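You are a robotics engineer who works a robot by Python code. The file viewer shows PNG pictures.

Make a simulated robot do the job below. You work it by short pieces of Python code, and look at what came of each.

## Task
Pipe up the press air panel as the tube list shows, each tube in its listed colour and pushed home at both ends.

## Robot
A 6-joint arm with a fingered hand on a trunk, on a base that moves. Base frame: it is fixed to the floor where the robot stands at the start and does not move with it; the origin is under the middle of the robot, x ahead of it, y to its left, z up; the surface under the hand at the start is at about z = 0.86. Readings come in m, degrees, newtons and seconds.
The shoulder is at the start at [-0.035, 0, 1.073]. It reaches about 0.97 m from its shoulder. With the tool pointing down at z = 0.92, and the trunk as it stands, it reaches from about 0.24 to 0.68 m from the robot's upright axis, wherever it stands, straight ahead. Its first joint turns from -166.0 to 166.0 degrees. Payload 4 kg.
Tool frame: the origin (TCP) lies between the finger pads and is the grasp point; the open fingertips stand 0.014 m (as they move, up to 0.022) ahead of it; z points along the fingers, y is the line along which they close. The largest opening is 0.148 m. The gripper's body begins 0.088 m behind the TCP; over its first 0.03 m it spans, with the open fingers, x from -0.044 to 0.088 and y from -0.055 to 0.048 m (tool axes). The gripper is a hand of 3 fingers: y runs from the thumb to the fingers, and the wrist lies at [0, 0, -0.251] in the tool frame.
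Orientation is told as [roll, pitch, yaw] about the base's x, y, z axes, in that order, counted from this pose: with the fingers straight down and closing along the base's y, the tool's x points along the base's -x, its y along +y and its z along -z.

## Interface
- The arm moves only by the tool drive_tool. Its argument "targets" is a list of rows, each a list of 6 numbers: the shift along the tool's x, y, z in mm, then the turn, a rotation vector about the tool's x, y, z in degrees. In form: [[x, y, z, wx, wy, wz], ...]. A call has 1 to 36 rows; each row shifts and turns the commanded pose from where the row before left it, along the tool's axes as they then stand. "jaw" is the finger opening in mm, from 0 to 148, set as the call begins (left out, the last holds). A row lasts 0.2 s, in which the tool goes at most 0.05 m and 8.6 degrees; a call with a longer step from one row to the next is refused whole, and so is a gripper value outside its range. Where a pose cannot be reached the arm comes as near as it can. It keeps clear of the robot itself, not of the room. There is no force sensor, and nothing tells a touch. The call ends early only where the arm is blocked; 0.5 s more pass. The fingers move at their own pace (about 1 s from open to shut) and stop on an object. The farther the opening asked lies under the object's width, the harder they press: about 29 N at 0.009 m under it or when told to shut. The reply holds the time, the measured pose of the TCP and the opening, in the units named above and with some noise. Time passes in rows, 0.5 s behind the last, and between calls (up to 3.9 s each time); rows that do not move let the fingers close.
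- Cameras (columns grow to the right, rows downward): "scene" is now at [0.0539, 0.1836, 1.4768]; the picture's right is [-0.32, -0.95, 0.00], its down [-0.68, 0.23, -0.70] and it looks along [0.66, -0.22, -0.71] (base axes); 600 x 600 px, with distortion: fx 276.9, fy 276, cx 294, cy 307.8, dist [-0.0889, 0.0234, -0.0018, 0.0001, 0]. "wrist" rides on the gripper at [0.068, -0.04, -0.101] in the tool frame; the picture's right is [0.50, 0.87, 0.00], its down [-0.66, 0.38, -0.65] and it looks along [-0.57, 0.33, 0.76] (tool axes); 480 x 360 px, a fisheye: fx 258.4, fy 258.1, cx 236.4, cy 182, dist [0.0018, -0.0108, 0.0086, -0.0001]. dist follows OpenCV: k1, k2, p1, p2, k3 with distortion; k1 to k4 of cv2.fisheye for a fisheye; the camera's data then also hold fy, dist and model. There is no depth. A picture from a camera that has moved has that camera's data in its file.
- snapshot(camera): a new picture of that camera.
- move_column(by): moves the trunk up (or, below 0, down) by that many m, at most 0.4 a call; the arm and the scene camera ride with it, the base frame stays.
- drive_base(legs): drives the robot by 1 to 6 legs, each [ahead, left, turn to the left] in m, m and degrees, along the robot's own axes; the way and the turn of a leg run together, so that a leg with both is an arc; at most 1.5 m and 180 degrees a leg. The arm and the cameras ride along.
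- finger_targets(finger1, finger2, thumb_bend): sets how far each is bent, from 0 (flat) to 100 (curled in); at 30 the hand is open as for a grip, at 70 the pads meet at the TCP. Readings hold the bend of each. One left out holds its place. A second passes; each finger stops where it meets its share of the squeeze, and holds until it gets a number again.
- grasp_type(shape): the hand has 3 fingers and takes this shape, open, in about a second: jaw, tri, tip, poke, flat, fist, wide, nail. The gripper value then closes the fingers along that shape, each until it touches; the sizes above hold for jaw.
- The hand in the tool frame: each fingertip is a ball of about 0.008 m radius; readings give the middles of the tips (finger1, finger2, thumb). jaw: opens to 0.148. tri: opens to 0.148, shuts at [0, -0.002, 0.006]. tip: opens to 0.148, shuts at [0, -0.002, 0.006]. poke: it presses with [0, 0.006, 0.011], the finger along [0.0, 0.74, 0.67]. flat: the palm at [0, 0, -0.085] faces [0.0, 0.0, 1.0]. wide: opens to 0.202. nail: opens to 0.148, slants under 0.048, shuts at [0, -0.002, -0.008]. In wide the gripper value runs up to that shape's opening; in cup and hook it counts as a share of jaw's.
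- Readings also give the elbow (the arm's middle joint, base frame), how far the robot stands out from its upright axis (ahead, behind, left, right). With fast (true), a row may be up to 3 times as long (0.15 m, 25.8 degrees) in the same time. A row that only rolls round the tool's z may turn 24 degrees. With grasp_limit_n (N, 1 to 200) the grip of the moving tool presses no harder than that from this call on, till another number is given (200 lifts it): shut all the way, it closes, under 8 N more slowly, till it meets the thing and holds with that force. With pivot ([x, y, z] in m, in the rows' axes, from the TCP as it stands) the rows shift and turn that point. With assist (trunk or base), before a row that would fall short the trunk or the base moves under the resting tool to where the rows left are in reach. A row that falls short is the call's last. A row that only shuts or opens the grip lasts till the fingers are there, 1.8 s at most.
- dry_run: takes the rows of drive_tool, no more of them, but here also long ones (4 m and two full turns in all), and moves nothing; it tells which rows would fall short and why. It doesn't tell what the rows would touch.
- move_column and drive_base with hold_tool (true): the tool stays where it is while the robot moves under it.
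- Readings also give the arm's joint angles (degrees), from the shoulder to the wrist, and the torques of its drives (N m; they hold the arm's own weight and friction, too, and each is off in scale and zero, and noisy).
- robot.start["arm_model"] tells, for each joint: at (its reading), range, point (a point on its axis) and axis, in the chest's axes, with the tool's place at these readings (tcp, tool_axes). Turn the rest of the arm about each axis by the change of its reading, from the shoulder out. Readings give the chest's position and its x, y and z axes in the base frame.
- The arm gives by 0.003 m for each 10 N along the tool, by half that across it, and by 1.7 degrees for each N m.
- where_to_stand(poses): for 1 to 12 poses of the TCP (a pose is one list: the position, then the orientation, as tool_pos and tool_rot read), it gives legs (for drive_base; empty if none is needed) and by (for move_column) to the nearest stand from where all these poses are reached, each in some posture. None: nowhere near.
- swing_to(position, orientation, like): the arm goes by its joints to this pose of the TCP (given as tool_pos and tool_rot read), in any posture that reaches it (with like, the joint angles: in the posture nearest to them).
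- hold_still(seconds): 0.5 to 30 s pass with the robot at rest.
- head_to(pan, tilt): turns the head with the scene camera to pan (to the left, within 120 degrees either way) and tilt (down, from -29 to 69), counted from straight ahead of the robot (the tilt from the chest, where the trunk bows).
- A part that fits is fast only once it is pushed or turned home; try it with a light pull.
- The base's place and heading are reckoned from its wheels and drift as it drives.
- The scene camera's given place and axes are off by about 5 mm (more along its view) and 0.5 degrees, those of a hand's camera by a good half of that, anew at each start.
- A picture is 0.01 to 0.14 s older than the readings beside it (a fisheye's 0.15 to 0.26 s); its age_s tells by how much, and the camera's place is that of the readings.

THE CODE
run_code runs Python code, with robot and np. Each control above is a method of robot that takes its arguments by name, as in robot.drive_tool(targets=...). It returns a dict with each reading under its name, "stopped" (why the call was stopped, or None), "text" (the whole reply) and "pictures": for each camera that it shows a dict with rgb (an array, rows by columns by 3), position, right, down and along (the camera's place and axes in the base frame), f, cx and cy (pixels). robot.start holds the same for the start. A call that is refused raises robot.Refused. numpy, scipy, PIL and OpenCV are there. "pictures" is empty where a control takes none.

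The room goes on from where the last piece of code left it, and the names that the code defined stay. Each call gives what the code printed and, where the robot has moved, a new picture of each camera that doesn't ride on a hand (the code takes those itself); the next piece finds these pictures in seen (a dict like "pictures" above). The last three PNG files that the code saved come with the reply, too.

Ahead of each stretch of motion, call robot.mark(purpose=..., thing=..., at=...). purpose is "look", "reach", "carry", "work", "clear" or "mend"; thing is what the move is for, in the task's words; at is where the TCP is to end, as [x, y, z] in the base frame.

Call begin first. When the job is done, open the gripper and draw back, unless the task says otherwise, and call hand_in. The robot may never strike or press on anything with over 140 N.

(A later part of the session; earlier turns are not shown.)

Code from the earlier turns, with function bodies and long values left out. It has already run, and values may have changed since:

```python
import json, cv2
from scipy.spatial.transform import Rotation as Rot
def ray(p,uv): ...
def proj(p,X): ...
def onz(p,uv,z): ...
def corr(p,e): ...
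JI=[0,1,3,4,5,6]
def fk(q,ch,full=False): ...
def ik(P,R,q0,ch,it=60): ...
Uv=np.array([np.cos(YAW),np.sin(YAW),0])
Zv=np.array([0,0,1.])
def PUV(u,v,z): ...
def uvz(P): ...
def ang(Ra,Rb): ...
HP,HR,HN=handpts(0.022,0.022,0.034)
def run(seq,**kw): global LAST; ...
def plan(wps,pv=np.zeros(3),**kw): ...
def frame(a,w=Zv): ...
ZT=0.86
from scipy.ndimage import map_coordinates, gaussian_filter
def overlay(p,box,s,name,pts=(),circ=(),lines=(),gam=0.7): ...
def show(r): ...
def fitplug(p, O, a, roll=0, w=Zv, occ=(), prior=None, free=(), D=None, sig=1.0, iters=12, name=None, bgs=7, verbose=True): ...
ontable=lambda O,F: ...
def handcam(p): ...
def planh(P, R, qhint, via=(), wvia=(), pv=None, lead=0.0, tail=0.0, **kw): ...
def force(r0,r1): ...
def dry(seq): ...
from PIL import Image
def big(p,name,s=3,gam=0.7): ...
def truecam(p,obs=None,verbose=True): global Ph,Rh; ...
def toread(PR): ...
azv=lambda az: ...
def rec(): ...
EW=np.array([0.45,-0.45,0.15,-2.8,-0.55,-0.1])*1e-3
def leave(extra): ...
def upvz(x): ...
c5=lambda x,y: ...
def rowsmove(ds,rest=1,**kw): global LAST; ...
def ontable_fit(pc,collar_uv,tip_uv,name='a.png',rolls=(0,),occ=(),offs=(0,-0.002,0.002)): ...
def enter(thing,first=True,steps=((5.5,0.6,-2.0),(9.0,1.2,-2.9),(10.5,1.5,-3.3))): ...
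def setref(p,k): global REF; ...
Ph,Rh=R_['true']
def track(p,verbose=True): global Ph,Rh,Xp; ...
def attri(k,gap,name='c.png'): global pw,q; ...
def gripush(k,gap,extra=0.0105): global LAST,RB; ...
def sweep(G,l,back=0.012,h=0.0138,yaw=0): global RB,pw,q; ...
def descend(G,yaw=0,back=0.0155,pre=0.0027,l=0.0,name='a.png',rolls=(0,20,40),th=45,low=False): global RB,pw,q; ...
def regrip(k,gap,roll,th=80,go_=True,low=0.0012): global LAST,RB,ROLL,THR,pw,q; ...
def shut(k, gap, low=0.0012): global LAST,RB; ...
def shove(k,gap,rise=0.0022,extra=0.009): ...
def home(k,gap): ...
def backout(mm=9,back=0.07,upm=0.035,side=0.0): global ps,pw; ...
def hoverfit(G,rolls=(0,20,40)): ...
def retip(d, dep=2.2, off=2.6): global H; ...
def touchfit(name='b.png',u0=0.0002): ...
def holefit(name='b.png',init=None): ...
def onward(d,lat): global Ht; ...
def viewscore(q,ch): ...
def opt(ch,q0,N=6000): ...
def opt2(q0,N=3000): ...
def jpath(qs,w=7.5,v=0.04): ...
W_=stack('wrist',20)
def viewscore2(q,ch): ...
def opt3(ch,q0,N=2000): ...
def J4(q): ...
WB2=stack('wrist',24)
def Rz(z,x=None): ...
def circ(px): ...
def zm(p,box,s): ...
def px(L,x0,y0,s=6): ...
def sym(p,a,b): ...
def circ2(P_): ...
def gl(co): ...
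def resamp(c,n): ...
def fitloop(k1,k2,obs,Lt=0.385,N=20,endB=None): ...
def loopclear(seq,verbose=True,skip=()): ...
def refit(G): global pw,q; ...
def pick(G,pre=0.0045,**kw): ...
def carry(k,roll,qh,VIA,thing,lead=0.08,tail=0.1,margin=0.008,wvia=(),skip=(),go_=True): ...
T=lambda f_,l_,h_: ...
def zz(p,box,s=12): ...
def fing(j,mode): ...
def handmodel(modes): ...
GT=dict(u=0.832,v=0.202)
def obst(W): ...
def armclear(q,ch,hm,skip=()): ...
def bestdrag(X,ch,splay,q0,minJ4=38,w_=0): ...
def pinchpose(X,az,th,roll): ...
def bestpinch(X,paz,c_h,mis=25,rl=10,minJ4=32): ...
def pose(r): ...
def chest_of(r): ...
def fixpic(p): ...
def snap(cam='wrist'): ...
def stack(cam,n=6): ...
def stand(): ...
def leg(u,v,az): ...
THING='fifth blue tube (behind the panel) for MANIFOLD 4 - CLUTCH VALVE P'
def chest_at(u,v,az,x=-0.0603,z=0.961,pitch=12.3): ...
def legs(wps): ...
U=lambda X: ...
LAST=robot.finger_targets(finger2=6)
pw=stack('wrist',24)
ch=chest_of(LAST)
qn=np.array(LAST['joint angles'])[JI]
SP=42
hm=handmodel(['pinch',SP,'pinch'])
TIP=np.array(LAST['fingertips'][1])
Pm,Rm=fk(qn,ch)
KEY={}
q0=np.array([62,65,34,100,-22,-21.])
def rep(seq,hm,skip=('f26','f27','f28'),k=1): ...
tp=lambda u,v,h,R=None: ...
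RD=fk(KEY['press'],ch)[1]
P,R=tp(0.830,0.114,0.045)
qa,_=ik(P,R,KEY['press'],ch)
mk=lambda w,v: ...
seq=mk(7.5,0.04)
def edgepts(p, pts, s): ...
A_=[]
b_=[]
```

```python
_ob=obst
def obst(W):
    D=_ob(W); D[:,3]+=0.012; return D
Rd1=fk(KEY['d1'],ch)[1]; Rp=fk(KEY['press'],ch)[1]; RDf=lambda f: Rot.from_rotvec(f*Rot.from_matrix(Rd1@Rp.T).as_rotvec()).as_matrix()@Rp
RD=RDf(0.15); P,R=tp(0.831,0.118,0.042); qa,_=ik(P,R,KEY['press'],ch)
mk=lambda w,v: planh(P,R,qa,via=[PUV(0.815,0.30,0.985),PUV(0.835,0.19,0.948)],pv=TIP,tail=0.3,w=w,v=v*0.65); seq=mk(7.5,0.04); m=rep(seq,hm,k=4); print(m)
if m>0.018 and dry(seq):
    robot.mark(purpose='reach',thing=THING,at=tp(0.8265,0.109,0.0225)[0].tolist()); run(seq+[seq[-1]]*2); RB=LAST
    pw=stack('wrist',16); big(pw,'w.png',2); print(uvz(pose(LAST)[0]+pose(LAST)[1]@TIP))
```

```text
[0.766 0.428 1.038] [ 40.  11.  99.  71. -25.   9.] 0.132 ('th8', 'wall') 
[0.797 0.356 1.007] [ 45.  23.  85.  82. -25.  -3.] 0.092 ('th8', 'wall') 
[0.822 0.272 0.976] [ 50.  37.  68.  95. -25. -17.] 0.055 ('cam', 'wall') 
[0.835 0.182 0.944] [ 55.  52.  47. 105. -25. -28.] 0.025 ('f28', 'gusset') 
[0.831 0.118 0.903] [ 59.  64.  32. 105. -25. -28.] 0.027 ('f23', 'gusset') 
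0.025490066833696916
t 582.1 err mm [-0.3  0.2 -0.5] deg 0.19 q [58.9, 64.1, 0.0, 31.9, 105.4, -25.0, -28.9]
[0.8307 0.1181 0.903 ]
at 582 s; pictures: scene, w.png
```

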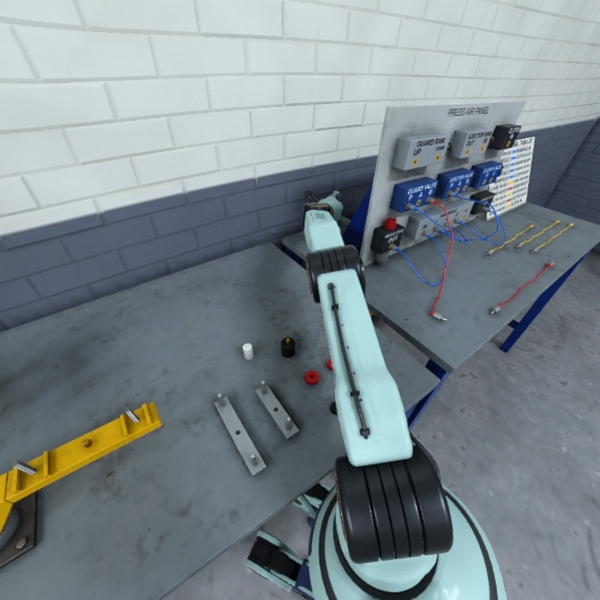

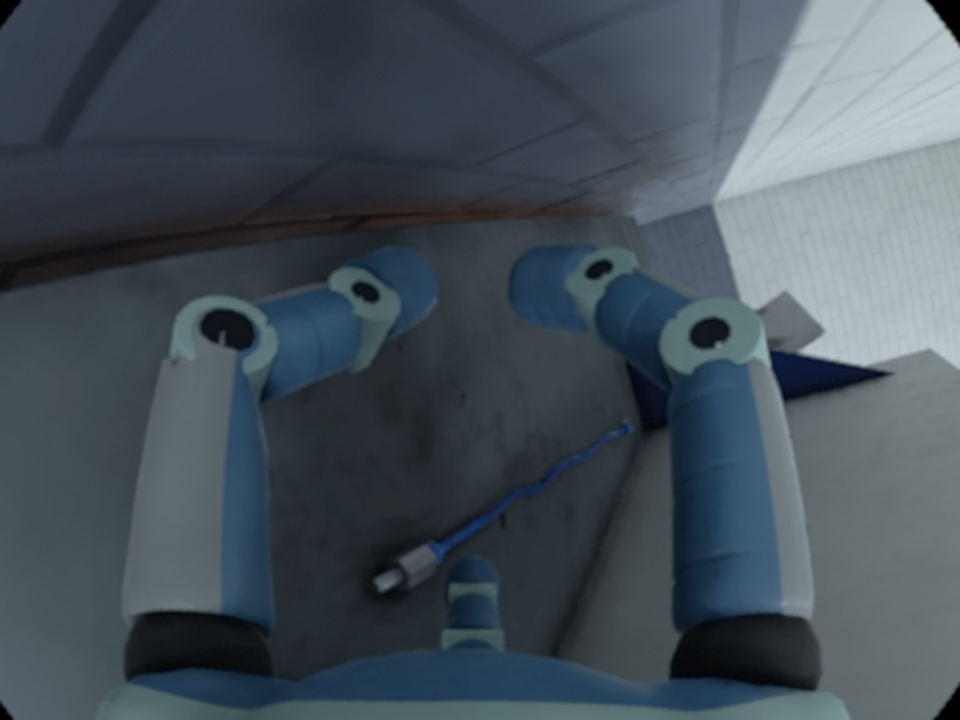

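```python
pw=stack('wrist',24); q=truecam(pw,{}); G=ontable_fit(q,(438/2,550/2),(376/2,587/2),rolls=(0,15,30,45),offs=(0,-0.002,0.002))
F=frame(G['a']*[1,1,0]); print('tip in plug frame',((Ph+Rh@TIP-G['O'])@F*1000).round(1)); Image.fromarray(zz(pw,(175,255,260,320),14)).save('b.png')
```

```text
rings [] true-read uvz mm [-1.  -1.5  1.3] deg 0.33
O uvz [0.8329 0.1207 0.8681] az 76.0 init az 76.8 roll 35 rms 2.7
tip in plug frame [-5.1  1.7 35.9]
at 582 s; pictures: a.png, b.png
```

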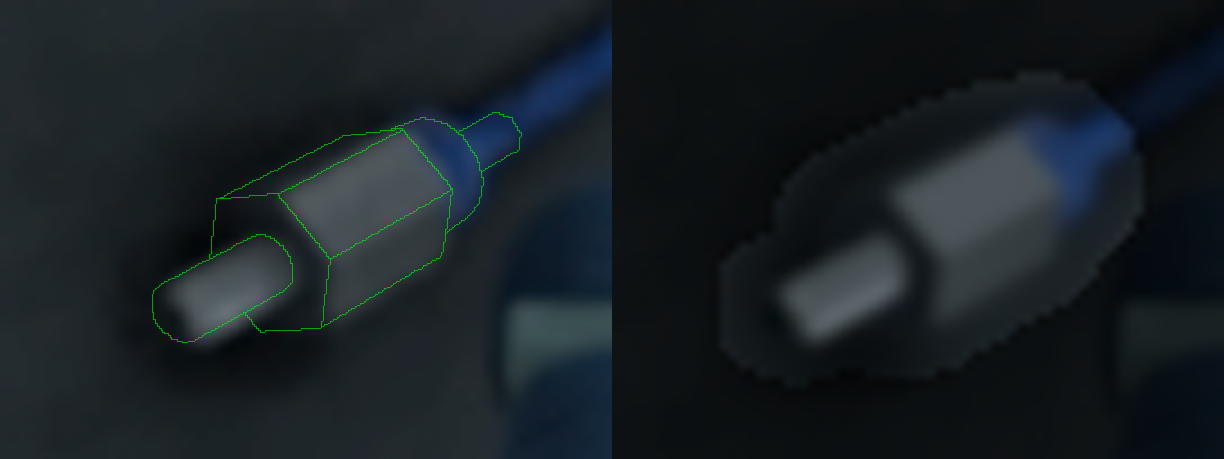

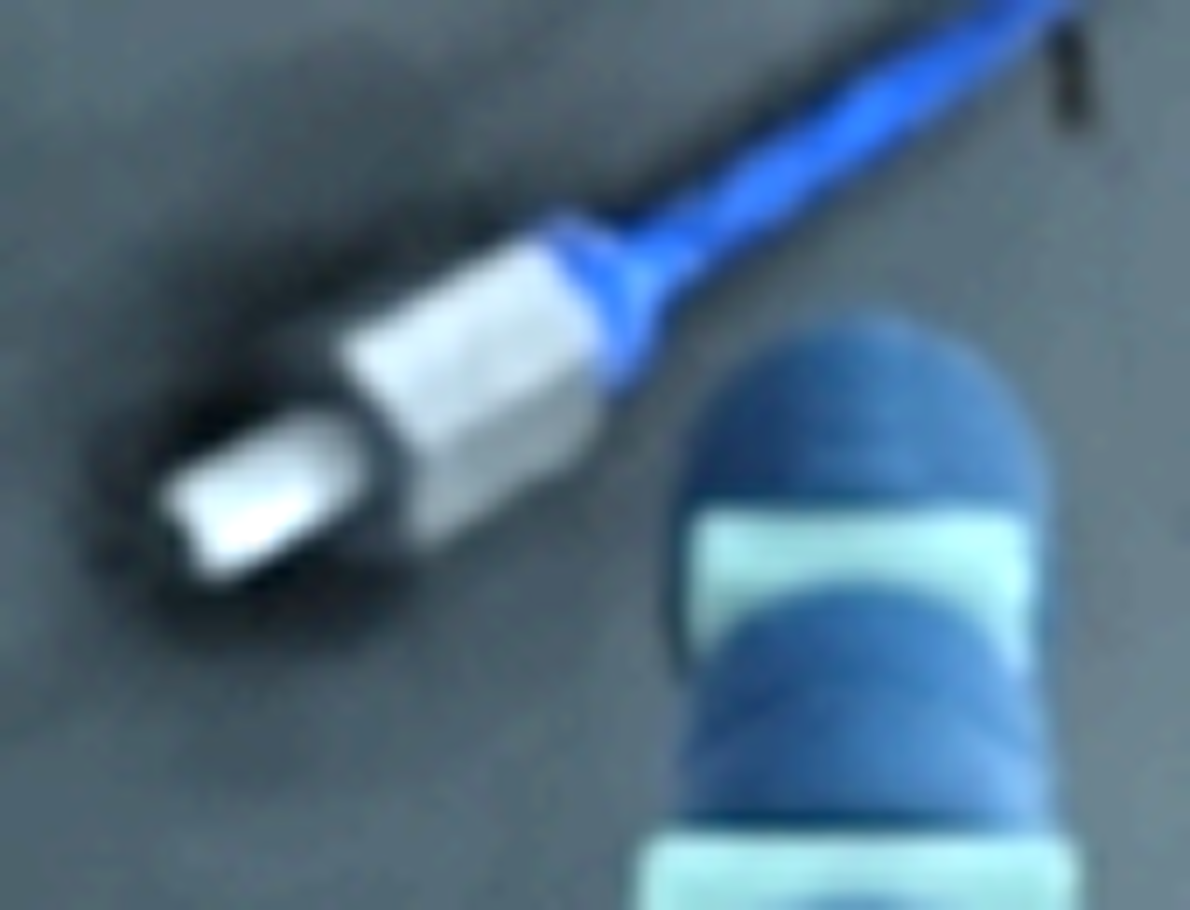

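```python
print(proj(handcam(pw),TIP)*2)
d=F@(np.array([-0.011,0,0.0148-0.002])-F.T@(Ph+Rh@TIP-G['O'])); print(uvz(d)*1000)
dh=d-Zv*(d@Zv); dz=Zv*(d@Zv)
robot.mark(purpose='work',thing='drag the fifth blue tube out from behind the gusset',at=tp(0.855,0.30,0.0225)[0].tolist())
rowsmove([dh*0.6+dz*0.3,dh*0.4+dz*0.35,dz*0.22,dz*0.13],rest=2); print(force(RB,LAST)); show(LAST)
pw=stack('wrist',16); q=truecam(pw,{}); TIPn=np.array(LAST['fingertips'][1]); print('tip in plug frame',((Ph+Rh@TIPn-G['O'])@F*1000).round(1)); Image.fromarray(zz(pw,(195,255,280,320),12)).save('b.png')
```

```text
[[473.0979 573.2633]]
[  0.2549  -6.1432 -23.1487]
[-0.1  2.2 -6. ]
583.8 fingers [64.0, 6.0, 64.0] [[0.0174, 0.009, 0.006], [-0.0944, 0.0528, -0.0099], [0.0008, -0.0193, 0.0054]] 0.0184
rings [] true-read uvz mm [-0.1 -0.8 -0.3] deg 0.21
tip in plug frame [-11.4   0.6  16. ]
at 584 s; pictures: scene, b.png
```

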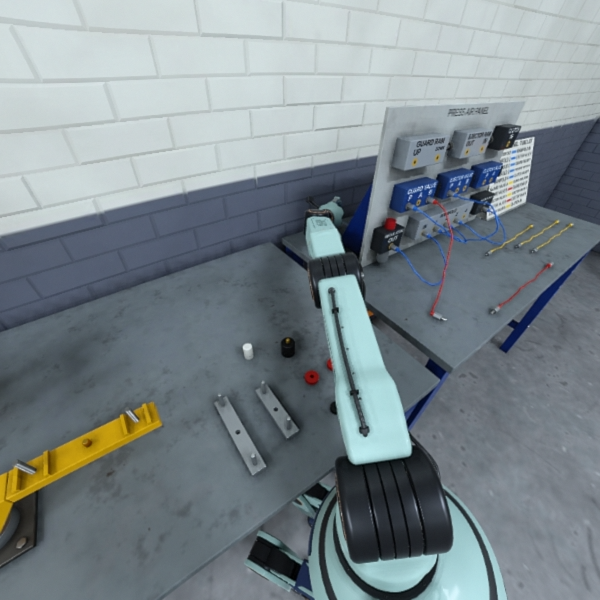

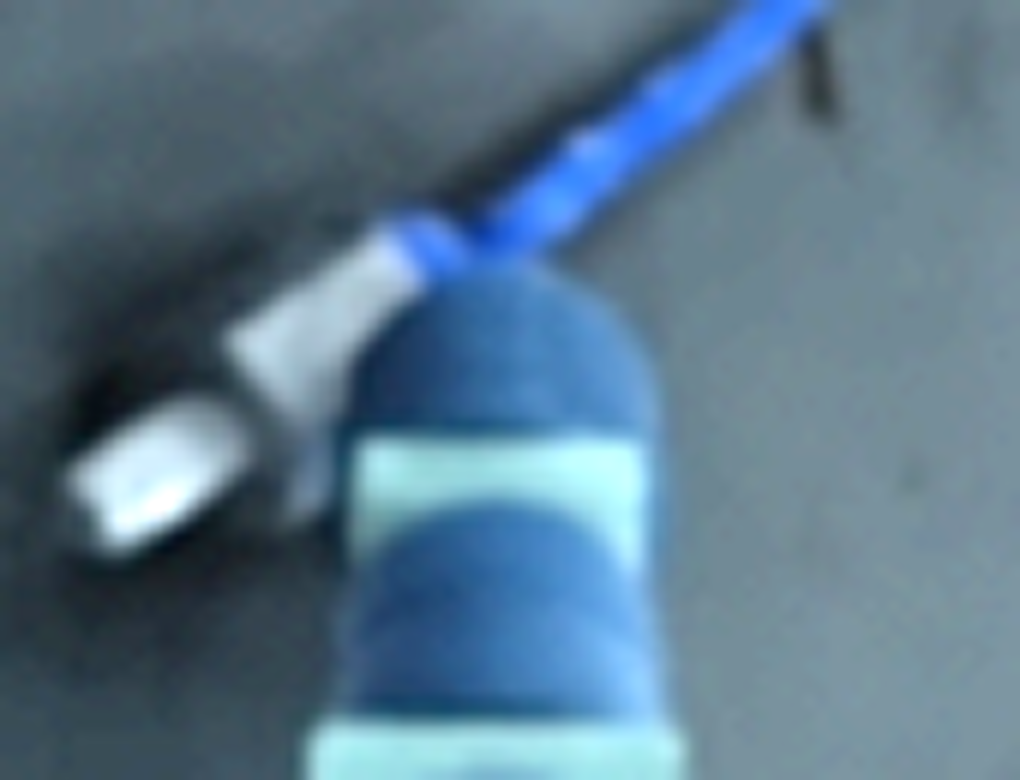

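```python
def dragseq(ds,dfs):
    P0,R0_=pose(LAST); X=P0+R0_@TIP; seq=[]; f=0
    for d,df in zip(ds,dfs):
        X=X+d; f+=df; R=Rot.from_rotvec(f*Rot.from_matrix(Rd1@Rp.T).as_rotvec()).as_matrix()@R0_; seq.append((X-R@TIP,R))
    return seq
seq=dragseq([azv(73)*s for s in (0.005,0.009,0.012,0.009)],[0.05,0.1,0.12,0.1]); m=rep(seq,hm)
if m>0.012 and dry(seq):
    run(seq+[seq[-1]]); print(force(RB,LAST)); pw=stack('wrist',12); q=truecam(pw,{}); big(pw,'w.png',2); Image.fromarray(zz(pw,(195,255,280,320),12)).save('b.png')
```

```text
[0.83  0.116 0.886] [ 59.  65.  32. 103. -25. -25.] 0.021 ('f23', 'gusset') 
[0.833 0.124 0.886] [ 58.  64.  33. 104. -25. -24.] 0.021 ('f23', 'gusset') 
[0.836 0.136 0.886] [ 58.  63.  34. 106. -26. -23.] 0.021 ('f24', 'gusset') 
[0.839 0.144 0.886] [ 57.  62.  35. 107. -26. -21.] 0.02 ('f25', 'gusset') 
t 585.0 err mm [ 0.8  0.  -5.9] deg 0.85 q [57.6, 63.1, 0.0, 33.5, 108.4, -26.0, -21.8]
[ 0.5 -0.4 -0.2]
rings [] true-read uvz mm [ 0.3 -0.9  1.3] deg 0.16
at 585 s; pictures: scene, w.png, b.png
```

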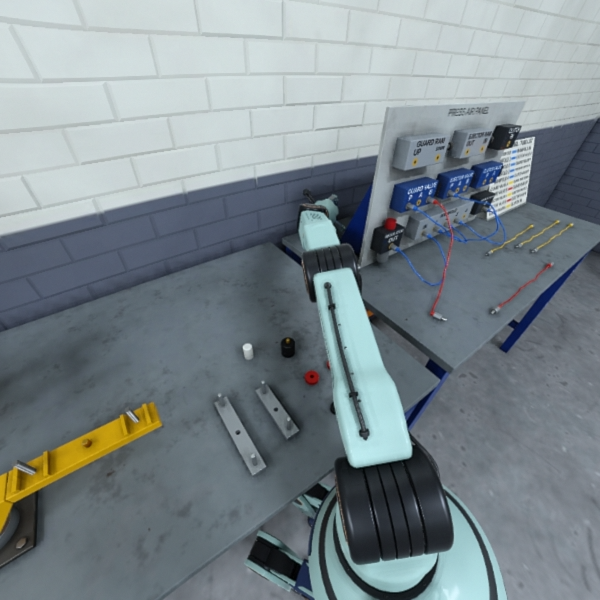

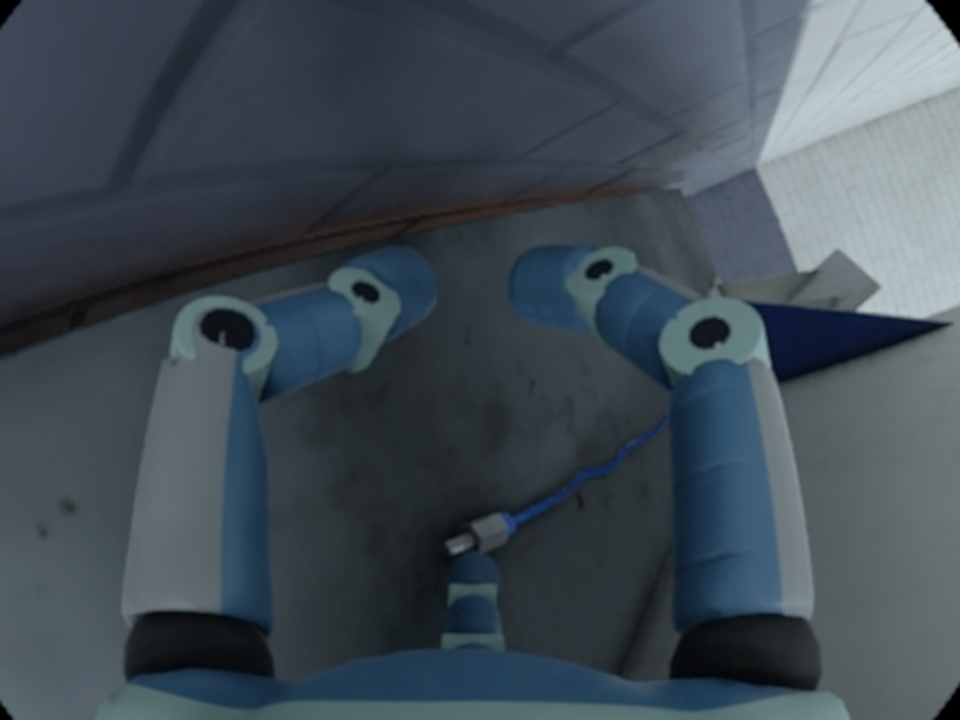

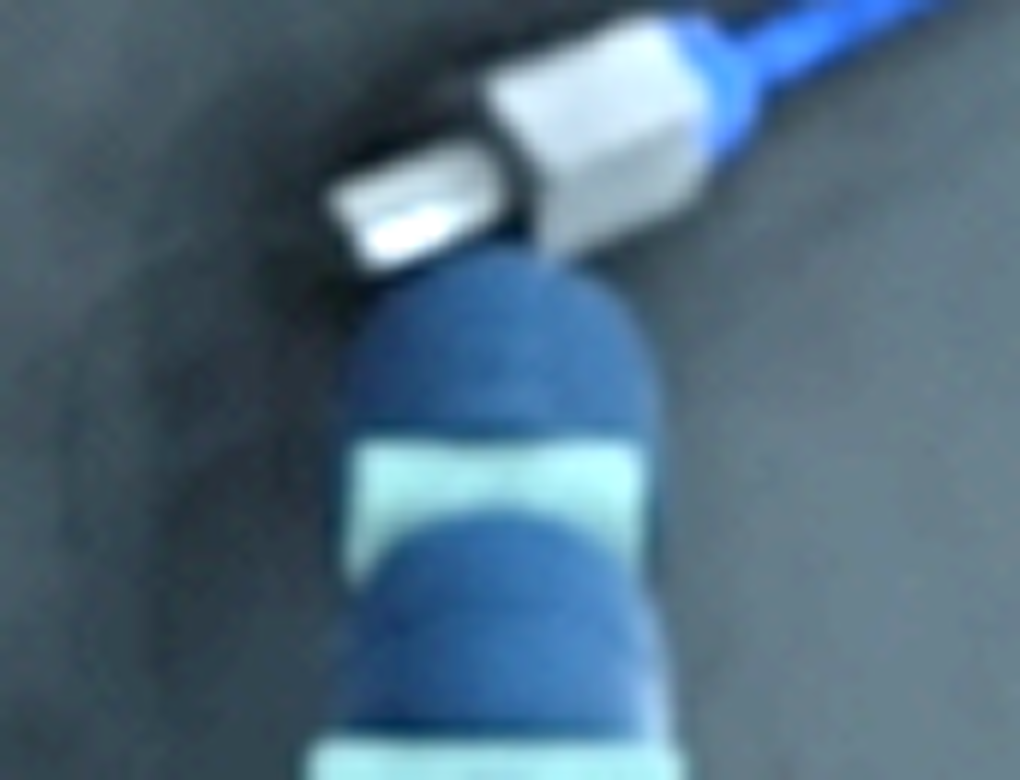

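```python
pw=stack('wrist',24); q=truecam(pw,{}); G0=G; G=ontable_fit(q,(512/2,523/2),(448/2,548/2),rolls=(0,15,30,45),offs=(0,-0.002,0.002),occ=[(Ph+Rh@TIP,0.009)])
F=frame(G['a']*[1,1,0]); print('tip in plug frame',((Ph+Rh@TIP-G['O'])@F*1000).round(1),'moved',(frame(G0['a']).T@(G['O']-G0['O'])*1000).round(1)); show(LAST)
```

```text
rings [] true-read uvz mm [ 0.3 -0.9  1.3] deg 0.16
O uvz [0.847  0.1276 0.8683] az 69.4 init az 68.9 roll 33 rms 2.8
tip in plug frame [13.1 11.6 11.7] moved [ 10.1 -12.    0.5]
585.0 fingers [64.0, 8.0, 64.0] [[0.0174, 0.009, 0.006], [-0.0917, 0.0547, -0.0104], [0.0008, -0.0193, 0.0054]] 0.0184
at 585 s; pictures: a.png
```

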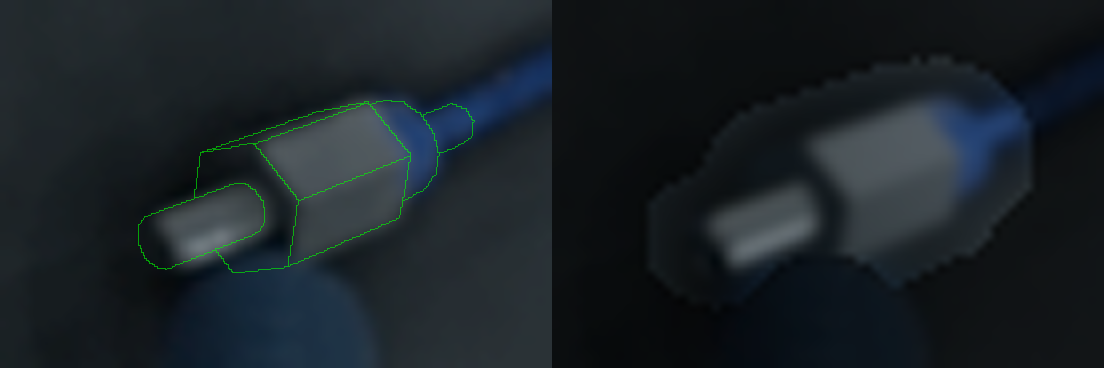

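```python
ch=chest_of(LAST); qn=np.array(LAST['joint angles'])[JI]
tube=onz(q,np.array([(520,520),(545,505),(570,488),(590,474),(612,462),(640,440)])/2,ZT+0.004); print(U(tube))
for sp in (42,46):
  for f_,l_ in ((-0.035,0.0115),(-0.045,0.012),(-0.056,0.012)):
    X=G['O']+F[:,0]*f_+F[:,1]*l_; X[2]=ZT+0.0095
    for j4 in (30,22):
        B_=bestdrag(X,ch,sp,qn,minJ4=j4); P,R=fk(B_[1],ch); print(sp,f_,uvz(X).round(3),B_[1].round(),round(B_[2],3),B_[3],'finger',uvz(R@(fing(1,sp)[0][-1]-fing(1,sp)[0][0])/0.1075).round(2))
```

```text
[[0.8293, 0.0862], [0.8225, 0.0622], [0.8152, 0.0332], [0.8084, 0.0056], [0.7975, -0.0284], [0.7834, -0.0879]]
42 -0.035 [0.824 0.099 0.871] [ 61.  67.  30. 110. -22. -30.] 0.009 ('palm', 'gusset') finger [-0.13 -0.82 -0.55]
42 -0.035 [0.824 0.099 0.871] [ 61.  71.  22. 121. -25. -41.] 0.012 ('palm', 'gusset') finger [-0.15 -0.81 -0.56]
42 -0.045 [0.82  0.09  0.871] [ 60.  68.  30. 102. -22. -29.] 0.004 ('palm', 'gusset') finger [-0.16 -0.87 -0.46]
42 -0.045 [0.82  0.09  0.871] [ 60.  72.  22. 112. -26. -39.] 0.007 ('body-0.12', 'gusset') finger [-0.18 -0.86 -0.47]
42 -0.056 [0.816 0.079 0.871] [ 61.  70.  30.  92. -23. -24.] -0.004 ('body-0.12', 'gusset') finger [-0.17 -0.91 -0.39]
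42 -0.056 [0.816 0.079 0.871] [ 61.  73.  22. 108. -25. -38.] -0.001 ('body-0.12', 'gusset') finger [-0.18 -0.88 -0.43]
46 -0.035 [0.824 0.099 0.871] [ 61.  68.  30. 104. -21. -26.] 0.012 ('palm', 'gusset') finger [-0.18 -0.83 -0.53]
46 -0.035 [0.824 0.099 0.871] [ 60.  71.  22. 117. -24. -41.] 0.015 ('palm', 'gusset') finger [-0.2  -0.82 -0.54]
46 -0.045 [0.82  0.09  0.871] [ 60.  69.  30.  91. -23. -21.] 0.006 ('palm', 'gusset') finger [-0.21 -0.89 -0.41]
46 -0.045 [0.82  0.09  0.871] [ 60.  73.  22. 106. -24. -38.] 0.009 ('body-0.12', 'gusset') finger [-0.23 -0.88 -0.41]
46 -0.056 [0.816 0.079 0.871] [ 61.  69.  30.  93. -20. -25.] -0.002 ('body-0.12', 'gusset') finger [-0.19 -0.89 -0.41]
46 -0.056 [0.816 0.079 0.871] [ 61.  73.  22. 107. -22. -36.] 0.001 ('body-0.12', 'gusset') finger [-0.21 -0.87 -0.45]
at 585 s; pictures: none, as the robot has not moved
```

```python
XB=G['O']+F[:,0]*-0.041+F[:,1]*0.0005; XB[2]=ZT+0.0155
for j4 in (32,27,22):
    B_=bestdrag(XB,ch,SP,qn,minJ4=j4); P,R=fk(B_[1],ch); print(uvz(XB).round(4),B_[1].round(),round(B_[2],3),B_[3],'finger',uvz(R@(fing(1,SP)[0][-1]-fing(1,SP)[0][0])/0.1075).round(2))
    if j4==27: RH_=R
TIP=np.array(LAST['fingertips'][1]); tq=lambda X,R: toread((X-R@TIP,R)); Xn=Ph+Rh@TIP
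wps=[tq(Xn+Zv*0.011+Uv*0.001,Rh),tq(G['O']-F[:,0]*0.02+Zv*0.026,RH_),tq(XB+Zv*0.008-F[:,0]*0.001,RH_)]
seq=plan(wps,TIP,w=4,v=0.014,ramp=1)+[tq(XB+Zv*0.003,RH_),tq(XB,RH_)]; m=rep(seq,hm); print(dry(seq))
```

```text
[0.8321 0.0894 0.8767] [ 60.  68.  32.  87. -21. -17.] 0.01 ('body-0.12', 'gusset') finger [-0.11 -0.91 -0.4 ]
[0.8321 0.0894 0.8767] [ 60.  71.  27.  94. -23. -24.] 0.012 ('palm', 'gusset') finger [-0.13 -0.91 -0.4 ]
[0.8321 0.0894 0.8767] [ 60.  73.  22. 103. -24. -34.] 0.014 ('body-0.12', 'gusset') finger [-0.15 -0.9  -0.4 ]
[0.841 0.144 0.887] [ 58.  62.  34. 108. -26. -22.] 0.021 ('f25', 'gusset') 
[0.843 0.143 0.892] [ 57.  63.  34. 107. -26. -23.] 0.025 ('f25', 'gusset') 
[0.843 0.137 0.893] [ 57.  64.  33. 103. -26. -22.] 0.027 ('f25', 'gusset') 
[0.843 0.128 0.893] [ 57.  65.  32.  99. -26. -22.] 0.027 ('cam', 'wall') 
[0.841 0.117 0.893] [ 58.  66.  32.  95. -25. -22.] 0.027 ('cam', 'wall') 
[0.838 0.106 0.892] [ 58.  67.  31.  92. -24. -22.] 0.024 ('palm', 'gusset') 
[0.834 0.095 0.886] [ 59.  69.  29.  93. -24. -22.] 0.016 ('palm', 'gusset') 
[0.831 0.09  0.883] [ 60.  69.  29.  93. -23. -22.] 0.013 ('palm', 'gusset') 
[0.832 0.091 0.878] [ 60.  70.  29.  92. -23. -21.] 0.011 ('palm', 'gusset') 
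[0.832 0.091 0.875] [ 60.  70.  29.  91. -23. -21.] 0.01 ('palm', 'gusset') 
True
at 585 s; pictures: scene
```

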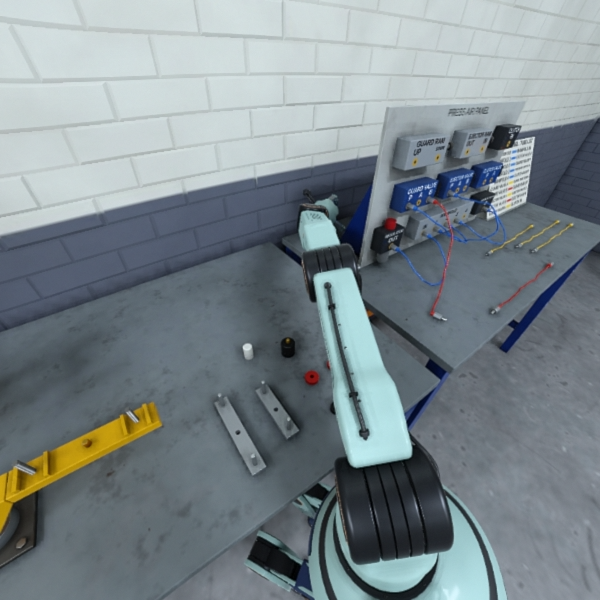

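```python
import inspect, time
print(TIP, RH_)
pw=snap('wrist'); ps=snap('scene')
from PIL import Image
Image.fromarray(pw['rgb']).resize((960,720),Image.LANCZOS).save('a.png')
Image.fromarray(ps['rgb']).resize((1200,1200),Image.LANCZOS).save('b.png')
```

```text
[-0.0917  0.0547 -0.0104] [[ 0.478  -0.4494  0.7547]
 [ 0.354  -0.6878 -0.6337]
 [ 0.804   0.5701 -0.1697]]
at 585 s; pictures: a.png, b.png
```

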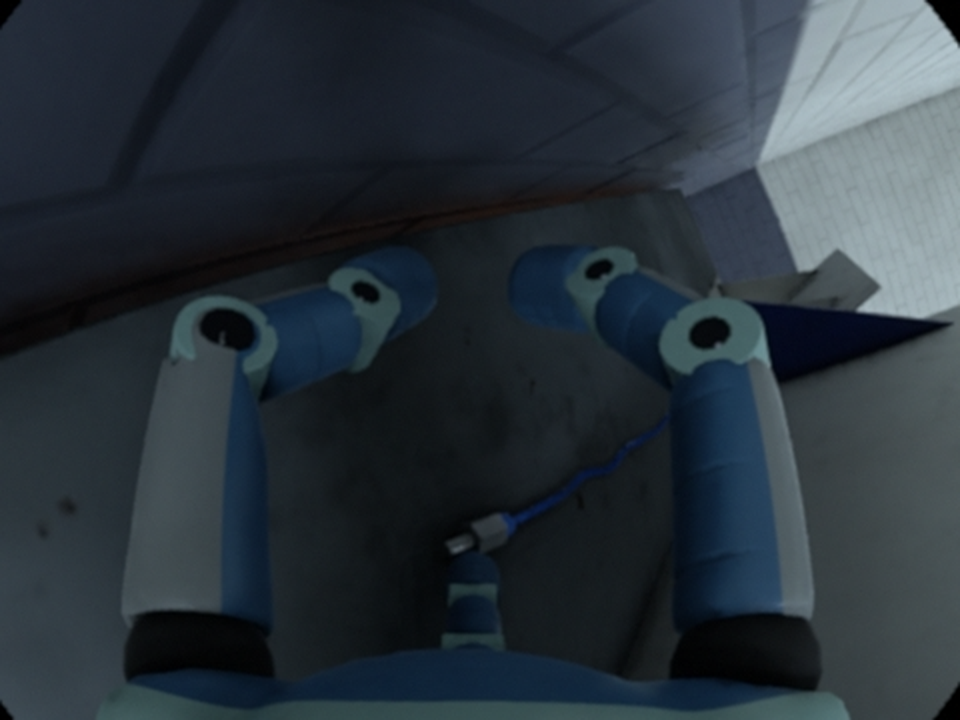

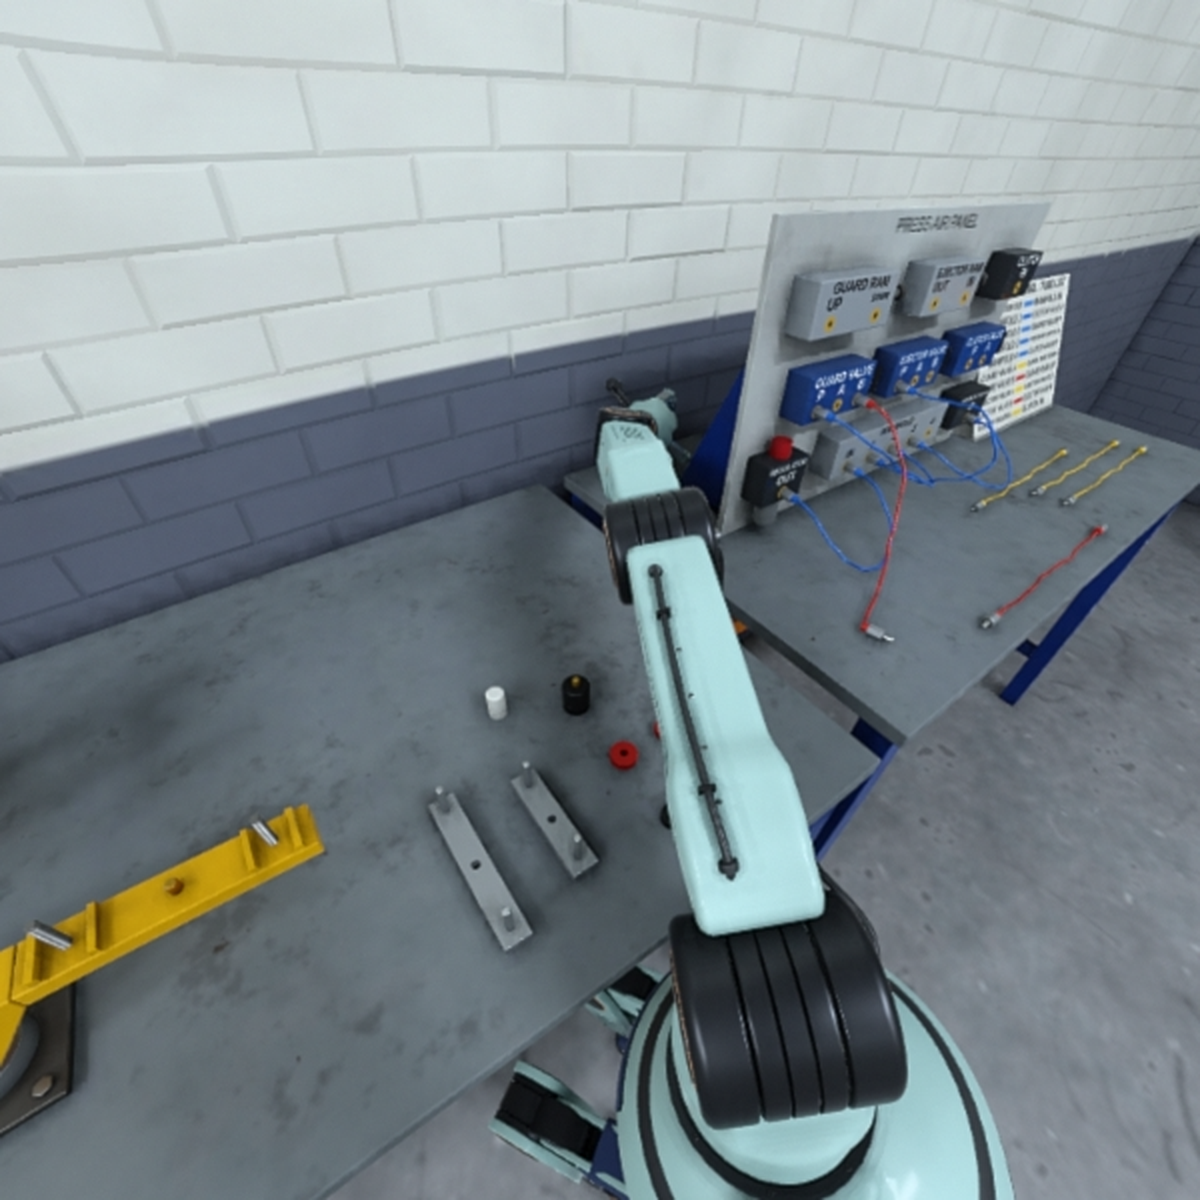

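```python
print(THING)
for P,R in seq:
    X=P+R@TIP; print(uvz(X).round(4),(F.T@(X-G['O'])*1000).round(1))
P0,R0_=pose(LAST); print('now',uvz(P0+R0_@TIP).round(4))
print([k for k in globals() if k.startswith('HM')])
print(LAST['text'][:900])
```

```text
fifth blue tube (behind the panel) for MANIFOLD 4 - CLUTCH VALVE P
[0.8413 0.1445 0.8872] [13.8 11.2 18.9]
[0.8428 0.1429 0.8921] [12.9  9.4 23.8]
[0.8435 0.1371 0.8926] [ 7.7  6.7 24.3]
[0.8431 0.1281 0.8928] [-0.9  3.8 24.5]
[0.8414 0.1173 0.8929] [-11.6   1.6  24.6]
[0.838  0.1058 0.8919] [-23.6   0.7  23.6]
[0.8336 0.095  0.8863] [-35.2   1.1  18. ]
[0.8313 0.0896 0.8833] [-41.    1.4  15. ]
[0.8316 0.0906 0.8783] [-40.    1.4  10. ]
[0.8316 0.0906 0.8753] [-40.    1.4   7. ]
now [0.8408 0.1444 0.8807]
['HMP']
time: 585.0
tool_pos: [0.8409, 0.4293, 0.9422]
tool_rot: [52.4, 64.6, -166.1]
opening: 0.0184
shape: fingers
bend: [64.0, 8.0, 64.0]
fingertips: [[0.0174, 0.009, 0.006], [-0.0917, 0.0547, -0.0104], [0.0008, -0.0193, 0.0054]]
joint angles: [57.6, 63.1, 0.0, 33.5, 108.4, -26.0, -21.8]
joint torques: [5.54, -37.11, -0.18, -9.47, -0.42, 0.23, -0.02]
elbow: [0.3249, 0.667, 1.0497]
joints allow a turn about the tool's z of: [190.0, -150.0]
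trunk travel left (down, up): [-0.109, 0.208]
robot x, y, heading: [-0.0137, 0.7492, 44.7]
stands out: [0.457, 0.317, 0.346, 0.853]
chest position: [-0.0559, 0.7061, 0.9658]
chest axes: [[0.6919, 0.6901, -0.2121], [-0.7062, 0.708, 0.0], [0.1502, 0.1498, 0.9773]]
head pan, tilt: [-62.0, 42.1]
at 585 s; pictures: none, as the robot has not moved
```

```python
sh=-F[:,0]*0.005; sh[2]=0
seq2=[(P+sh*f+Zv*dz,R) for (P,R),f,dz in zip(seq,[0,0,0,0,0,.4,.8,1,1,1],[0,0,0,0,0,0,.001,.001,.001,.001])]
hm=[v for k,v in globals().items() if k in('hm','HD','HM2','hmd')]
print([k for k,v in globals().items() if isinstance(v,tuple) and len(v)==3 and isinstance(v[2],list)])
```

```text
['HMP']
at 585 s; pictures: none, as the robot has not moved
```

```python
HMD=handmodel(['pinch',42,'pinch'])
m=rep(seq2,HMD)
if m>0.005 and dry(seq2):
    RB=LAST
    robot.mark(purpose='reach',thing=THING,at=seq2[-1][0].round(3).tolist())
    run(seq2+[seq2[-1]])
    print('F',force(RB,LAST),LAST['bend'],LAST['fingertips'][1])
    pw=stack('wrist',6); pcw=truecam(pw)
    Image.fromarray(zz(pw,(190,220,330,330),8)).save('a.png')
```

```text
[0.841 0.144 0.887] [ 58.  62.  34. 108. -26. -22.] 0.021 ('f25', 'gusset') 
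[0.843 0.143 0.892] [ 57.  63.  34. 107. -26. -23.] 0.025 ('f25', 'gusset') 
[0.843 0.137 0.893] [ 57.  64.  33. 103. -26. -22.] 0.027 ('f25', 'gusset') 
[0.843 0.128 0.893] [ 57.  65.  32.  99. -26. -22.] 0.027 ('cam', 'wall') 
[0.841 0.117 0.893] [ 58.  66.  32.  95. -25. -22.] 0.027 ('cam', 'wall') 
[0.837 0.104 0.892] [ 59.  68.  30.  93. -24. -22.] 0.023 ('palm', 'gusset') 
[0.832 0.091 0.887] [ 60.  69.  29.  94. -23. -23.] 0.015 ('palm', 'gusset') 
[0.83  0.085 0.884] [ 60.  70.  28.  94. -23. -24.] 0.01 ('body-0.12', 'gusset') 
[0.83  0.086 0.879] [ 60.  70.  28.  93. -23. -23.] 0.009 ('body-0.12', 'gusset') 
[0.83  0.086 0.876] [ 60.  70.  28.  92. -23. -22.] 0.008 ('body-0.12', 'gusset') 
t 587.2 err mm [0.4 0.1 1.7] deg 0.32 q [60.0, 71.5, 0.0, 25.0, 96.1, -23.1, -25.7]
F [-1.3  0.9  0.2] [64.0, 8.0, 64.0] [-0.0917, 0.0547, -0.0104]
rings [] true-read uvz mm [-1.  -0.3  1.5] deg 0.13
at 587 s; pictures: scene, a.png
```

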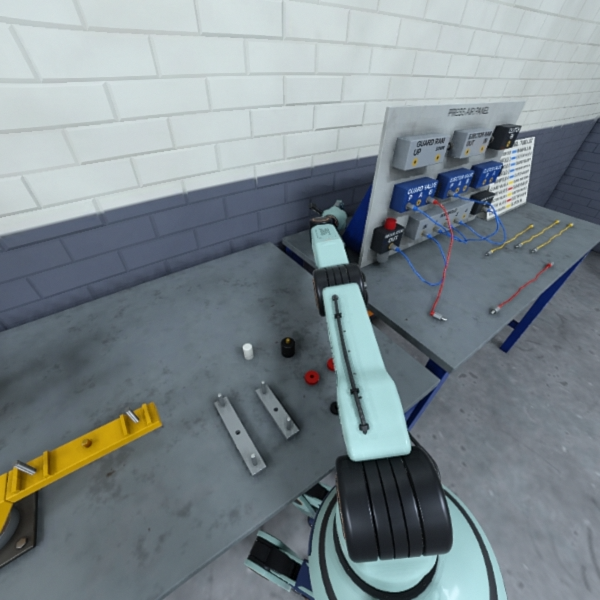

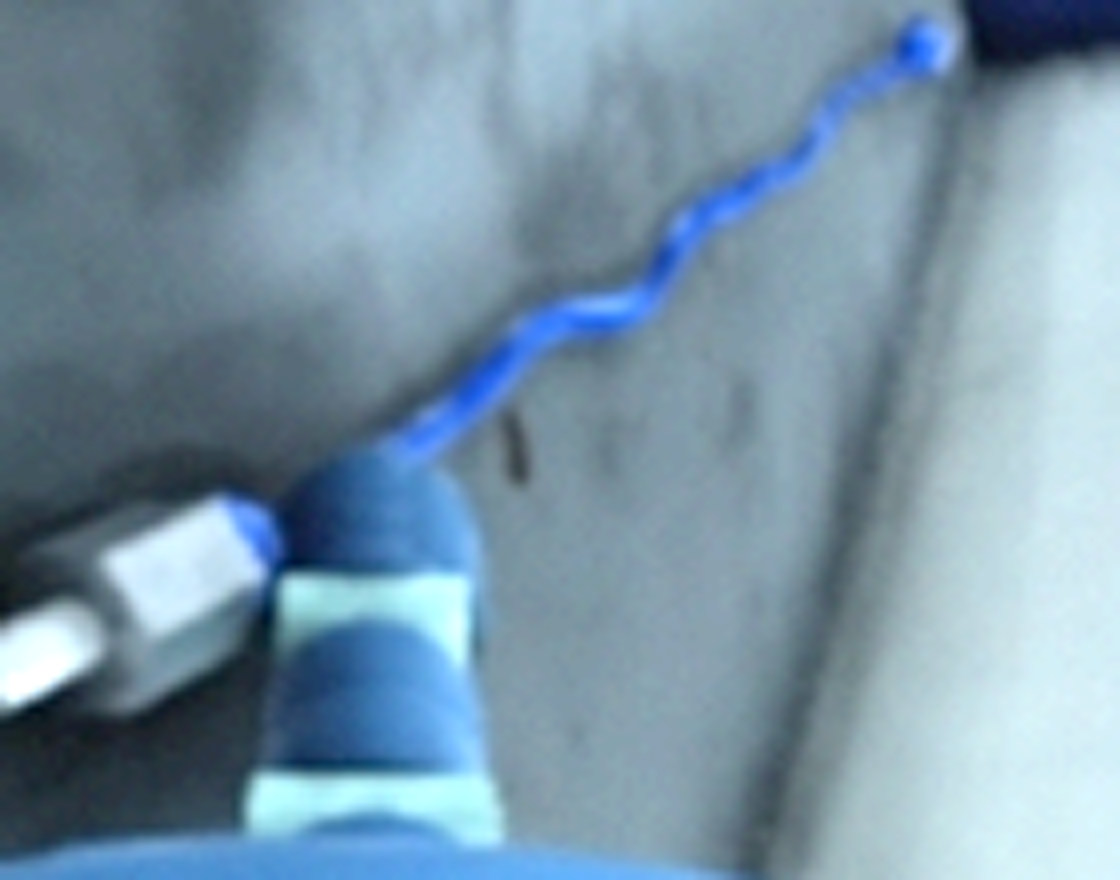

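```python
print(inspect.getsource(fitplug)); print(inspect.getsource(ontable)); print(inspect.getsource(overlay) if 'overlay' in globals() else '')
P0,R0_=pose(LAST); Xt=Ph+Rh@(np.array(LAST['tool_pos'])*0)  # dummy
print(Ph,P0)
Rt=Rh  # true tool rotation
Xb=Ph+Rh@TIP; print('ball uvz',uvz(Xb).round(4),'plug frame',(F.T@(Xb-G['O'])*1000).round(1))
kn=fing(1,42)[0]; print([(F.T@(Ph+Rh@k-G['O'])*1000).round(0) for k in kn])
I=zz(pw,(190,220,330,330),8).copy()
def dot(X,c,r=4):
    p_=proj(pcw,[X])[0]; cv2.circle(I,(int((p_[0]-190+0.5)*8),int((p_[1]-220+0.5)*8)),r,c,-1)
for f in (0.0141,0,-0.0196,-0.0272,-0.04,-0.05,-0.06): dot(G['O']+G['a']*f,(255,0,0))
dot(Xb,(0,255,0)); 
Image.fromarray(I).save('a.png')
```

```text
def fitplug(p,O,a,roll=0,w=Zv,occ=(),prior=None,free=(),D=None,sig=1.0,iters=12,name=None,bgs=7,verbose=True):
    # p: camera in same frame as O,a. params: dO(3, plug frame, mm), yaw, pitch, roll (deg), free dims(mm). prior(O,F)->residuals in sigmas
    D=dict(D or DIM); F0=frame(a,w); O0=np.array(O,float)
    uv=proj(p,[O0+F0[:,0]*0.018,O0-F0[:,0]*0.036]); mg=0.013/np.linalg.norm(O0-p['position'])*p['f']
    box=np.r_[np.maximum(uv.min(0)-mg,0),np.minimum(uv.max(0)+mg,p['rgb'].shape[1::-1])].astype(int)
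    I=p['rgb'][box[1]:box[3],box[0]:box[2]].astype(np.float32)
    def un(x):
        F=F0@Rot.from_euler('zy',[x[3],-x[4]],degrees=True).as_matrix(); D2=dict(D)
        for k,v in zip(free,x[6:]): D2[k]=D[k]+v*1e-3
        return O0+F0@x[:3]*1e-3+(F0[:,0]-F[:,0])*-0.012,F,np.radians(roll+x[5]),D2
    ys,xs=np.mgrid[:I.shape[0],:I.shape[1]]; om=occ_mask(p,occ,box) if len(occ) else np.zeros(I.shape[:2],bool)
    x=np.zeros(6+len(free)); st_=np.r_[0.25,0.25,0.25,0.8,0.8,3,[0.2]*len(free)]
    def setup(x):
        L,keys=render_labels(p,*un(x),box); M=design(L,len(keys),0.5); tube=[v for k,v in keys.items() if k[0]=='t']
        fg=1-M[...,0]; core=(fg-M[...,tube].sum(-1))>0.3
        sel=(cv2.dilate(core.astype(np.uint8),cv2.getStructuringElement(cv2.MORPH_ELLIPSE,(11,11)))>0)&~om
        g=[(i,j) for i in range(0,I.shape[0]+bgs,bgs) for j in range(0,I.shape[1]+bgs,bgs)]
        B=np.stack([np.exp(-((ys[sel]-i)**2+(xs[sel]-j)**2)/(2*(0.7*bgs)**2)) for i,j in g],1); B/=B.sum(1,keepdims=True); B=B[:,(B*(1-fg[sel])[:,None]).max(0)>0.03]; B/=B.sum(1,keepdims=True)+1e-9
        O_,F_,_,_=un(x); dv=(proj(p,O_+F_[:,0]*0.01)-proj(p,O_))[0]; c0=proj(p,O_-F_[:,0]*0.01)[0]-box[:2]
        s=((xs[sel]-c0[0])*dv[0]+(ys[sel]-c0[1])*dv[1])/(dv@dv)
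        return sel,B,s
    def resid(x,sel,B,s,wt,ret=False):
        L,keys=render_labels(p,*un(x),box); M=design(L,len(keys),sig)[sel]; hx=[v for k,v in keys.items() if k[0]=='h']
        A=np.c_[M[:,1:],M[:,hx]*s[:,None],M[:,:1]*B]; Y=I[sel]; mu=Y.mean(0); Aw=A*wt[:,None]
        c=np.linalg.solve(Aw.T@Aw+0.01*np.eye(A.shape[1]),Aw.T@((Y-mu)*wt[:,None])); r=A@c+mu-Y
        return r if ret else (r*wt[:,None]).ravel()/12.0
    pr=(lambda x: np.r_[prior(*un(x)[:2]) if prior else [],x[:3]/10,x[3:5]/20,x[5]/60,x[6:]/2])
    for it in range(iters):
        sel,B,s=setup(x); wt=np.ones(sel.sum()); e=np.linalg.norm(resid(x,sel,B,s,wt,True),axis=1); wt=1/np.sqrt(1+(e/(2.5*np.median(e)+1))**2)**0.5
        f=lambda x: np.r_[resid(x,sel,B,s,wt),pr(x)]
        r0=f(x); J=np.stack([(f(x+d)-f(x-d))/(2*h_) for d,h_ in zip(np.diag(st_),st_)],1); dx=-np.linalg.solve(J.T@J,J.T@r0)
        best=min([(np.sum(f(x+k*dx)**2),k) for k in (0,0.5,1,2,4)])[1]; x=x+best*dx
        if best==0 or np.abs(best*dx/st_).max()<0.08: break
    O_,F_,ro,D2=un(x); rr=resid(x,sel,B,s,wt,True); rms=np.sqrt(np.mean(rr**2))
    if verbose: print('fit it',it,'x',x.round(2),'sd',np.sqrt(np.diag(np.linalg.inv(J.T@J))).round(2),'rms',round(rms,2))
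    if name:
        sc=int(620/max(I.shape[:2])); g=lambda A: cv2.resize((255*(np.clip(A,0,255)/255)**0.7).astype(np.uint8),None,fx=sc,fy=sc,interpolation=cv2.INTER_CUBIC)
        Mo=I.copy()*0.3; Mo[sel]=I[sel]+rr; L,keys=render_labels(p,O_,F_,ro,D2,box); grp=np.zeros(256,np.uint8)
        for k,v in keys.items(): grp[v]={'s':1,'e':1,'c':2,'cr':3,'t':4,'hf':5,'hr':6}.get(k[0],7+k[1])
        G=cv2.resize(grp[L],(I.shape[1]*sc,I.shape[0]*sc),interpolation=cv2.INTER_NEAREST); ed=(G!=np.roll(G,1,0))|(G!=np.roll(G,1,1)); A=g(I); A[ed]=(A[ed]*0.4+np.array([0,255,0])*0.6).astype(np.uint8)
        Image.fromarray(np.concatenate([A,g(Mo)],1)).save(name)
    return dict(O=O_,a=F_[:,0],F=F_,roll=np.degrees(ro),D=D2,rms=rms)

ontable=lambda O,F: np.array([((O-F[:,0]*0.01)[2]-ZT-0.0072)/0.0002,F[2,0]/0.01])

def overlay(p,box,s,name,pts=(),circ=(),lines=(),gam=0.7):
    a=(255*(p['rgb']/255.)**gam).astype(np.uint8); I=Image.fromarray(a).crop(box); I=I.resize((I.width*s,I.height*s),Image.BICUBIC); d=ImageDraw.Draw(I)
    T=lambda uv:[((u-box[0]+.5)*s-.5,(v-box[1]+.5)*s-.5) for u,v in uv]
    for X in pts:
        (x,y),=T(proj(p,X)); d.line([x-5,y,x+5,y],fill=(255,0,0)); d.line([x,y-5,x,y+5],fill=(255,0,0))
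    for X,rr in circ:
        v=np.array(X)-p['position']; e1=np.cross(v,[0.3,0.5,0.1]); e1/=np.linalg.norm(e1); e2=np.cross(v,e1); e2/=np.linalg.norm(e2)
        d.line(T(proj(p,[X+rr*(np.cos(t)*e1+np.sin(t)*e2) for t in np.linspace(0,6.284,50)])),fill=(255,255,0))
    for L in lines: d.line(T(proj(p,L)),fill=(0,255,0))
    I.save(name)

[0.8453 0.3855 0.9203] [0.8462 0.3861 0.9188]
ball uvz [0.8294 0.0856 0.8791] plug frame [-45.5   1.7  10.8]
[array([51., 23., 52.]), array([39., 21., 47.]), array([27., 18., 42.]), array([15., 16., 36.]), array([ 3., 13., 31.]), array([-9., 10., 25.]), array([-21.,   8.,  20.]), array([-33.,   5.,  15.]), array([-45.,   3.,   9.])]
at 587 s; pictures: a.png
```

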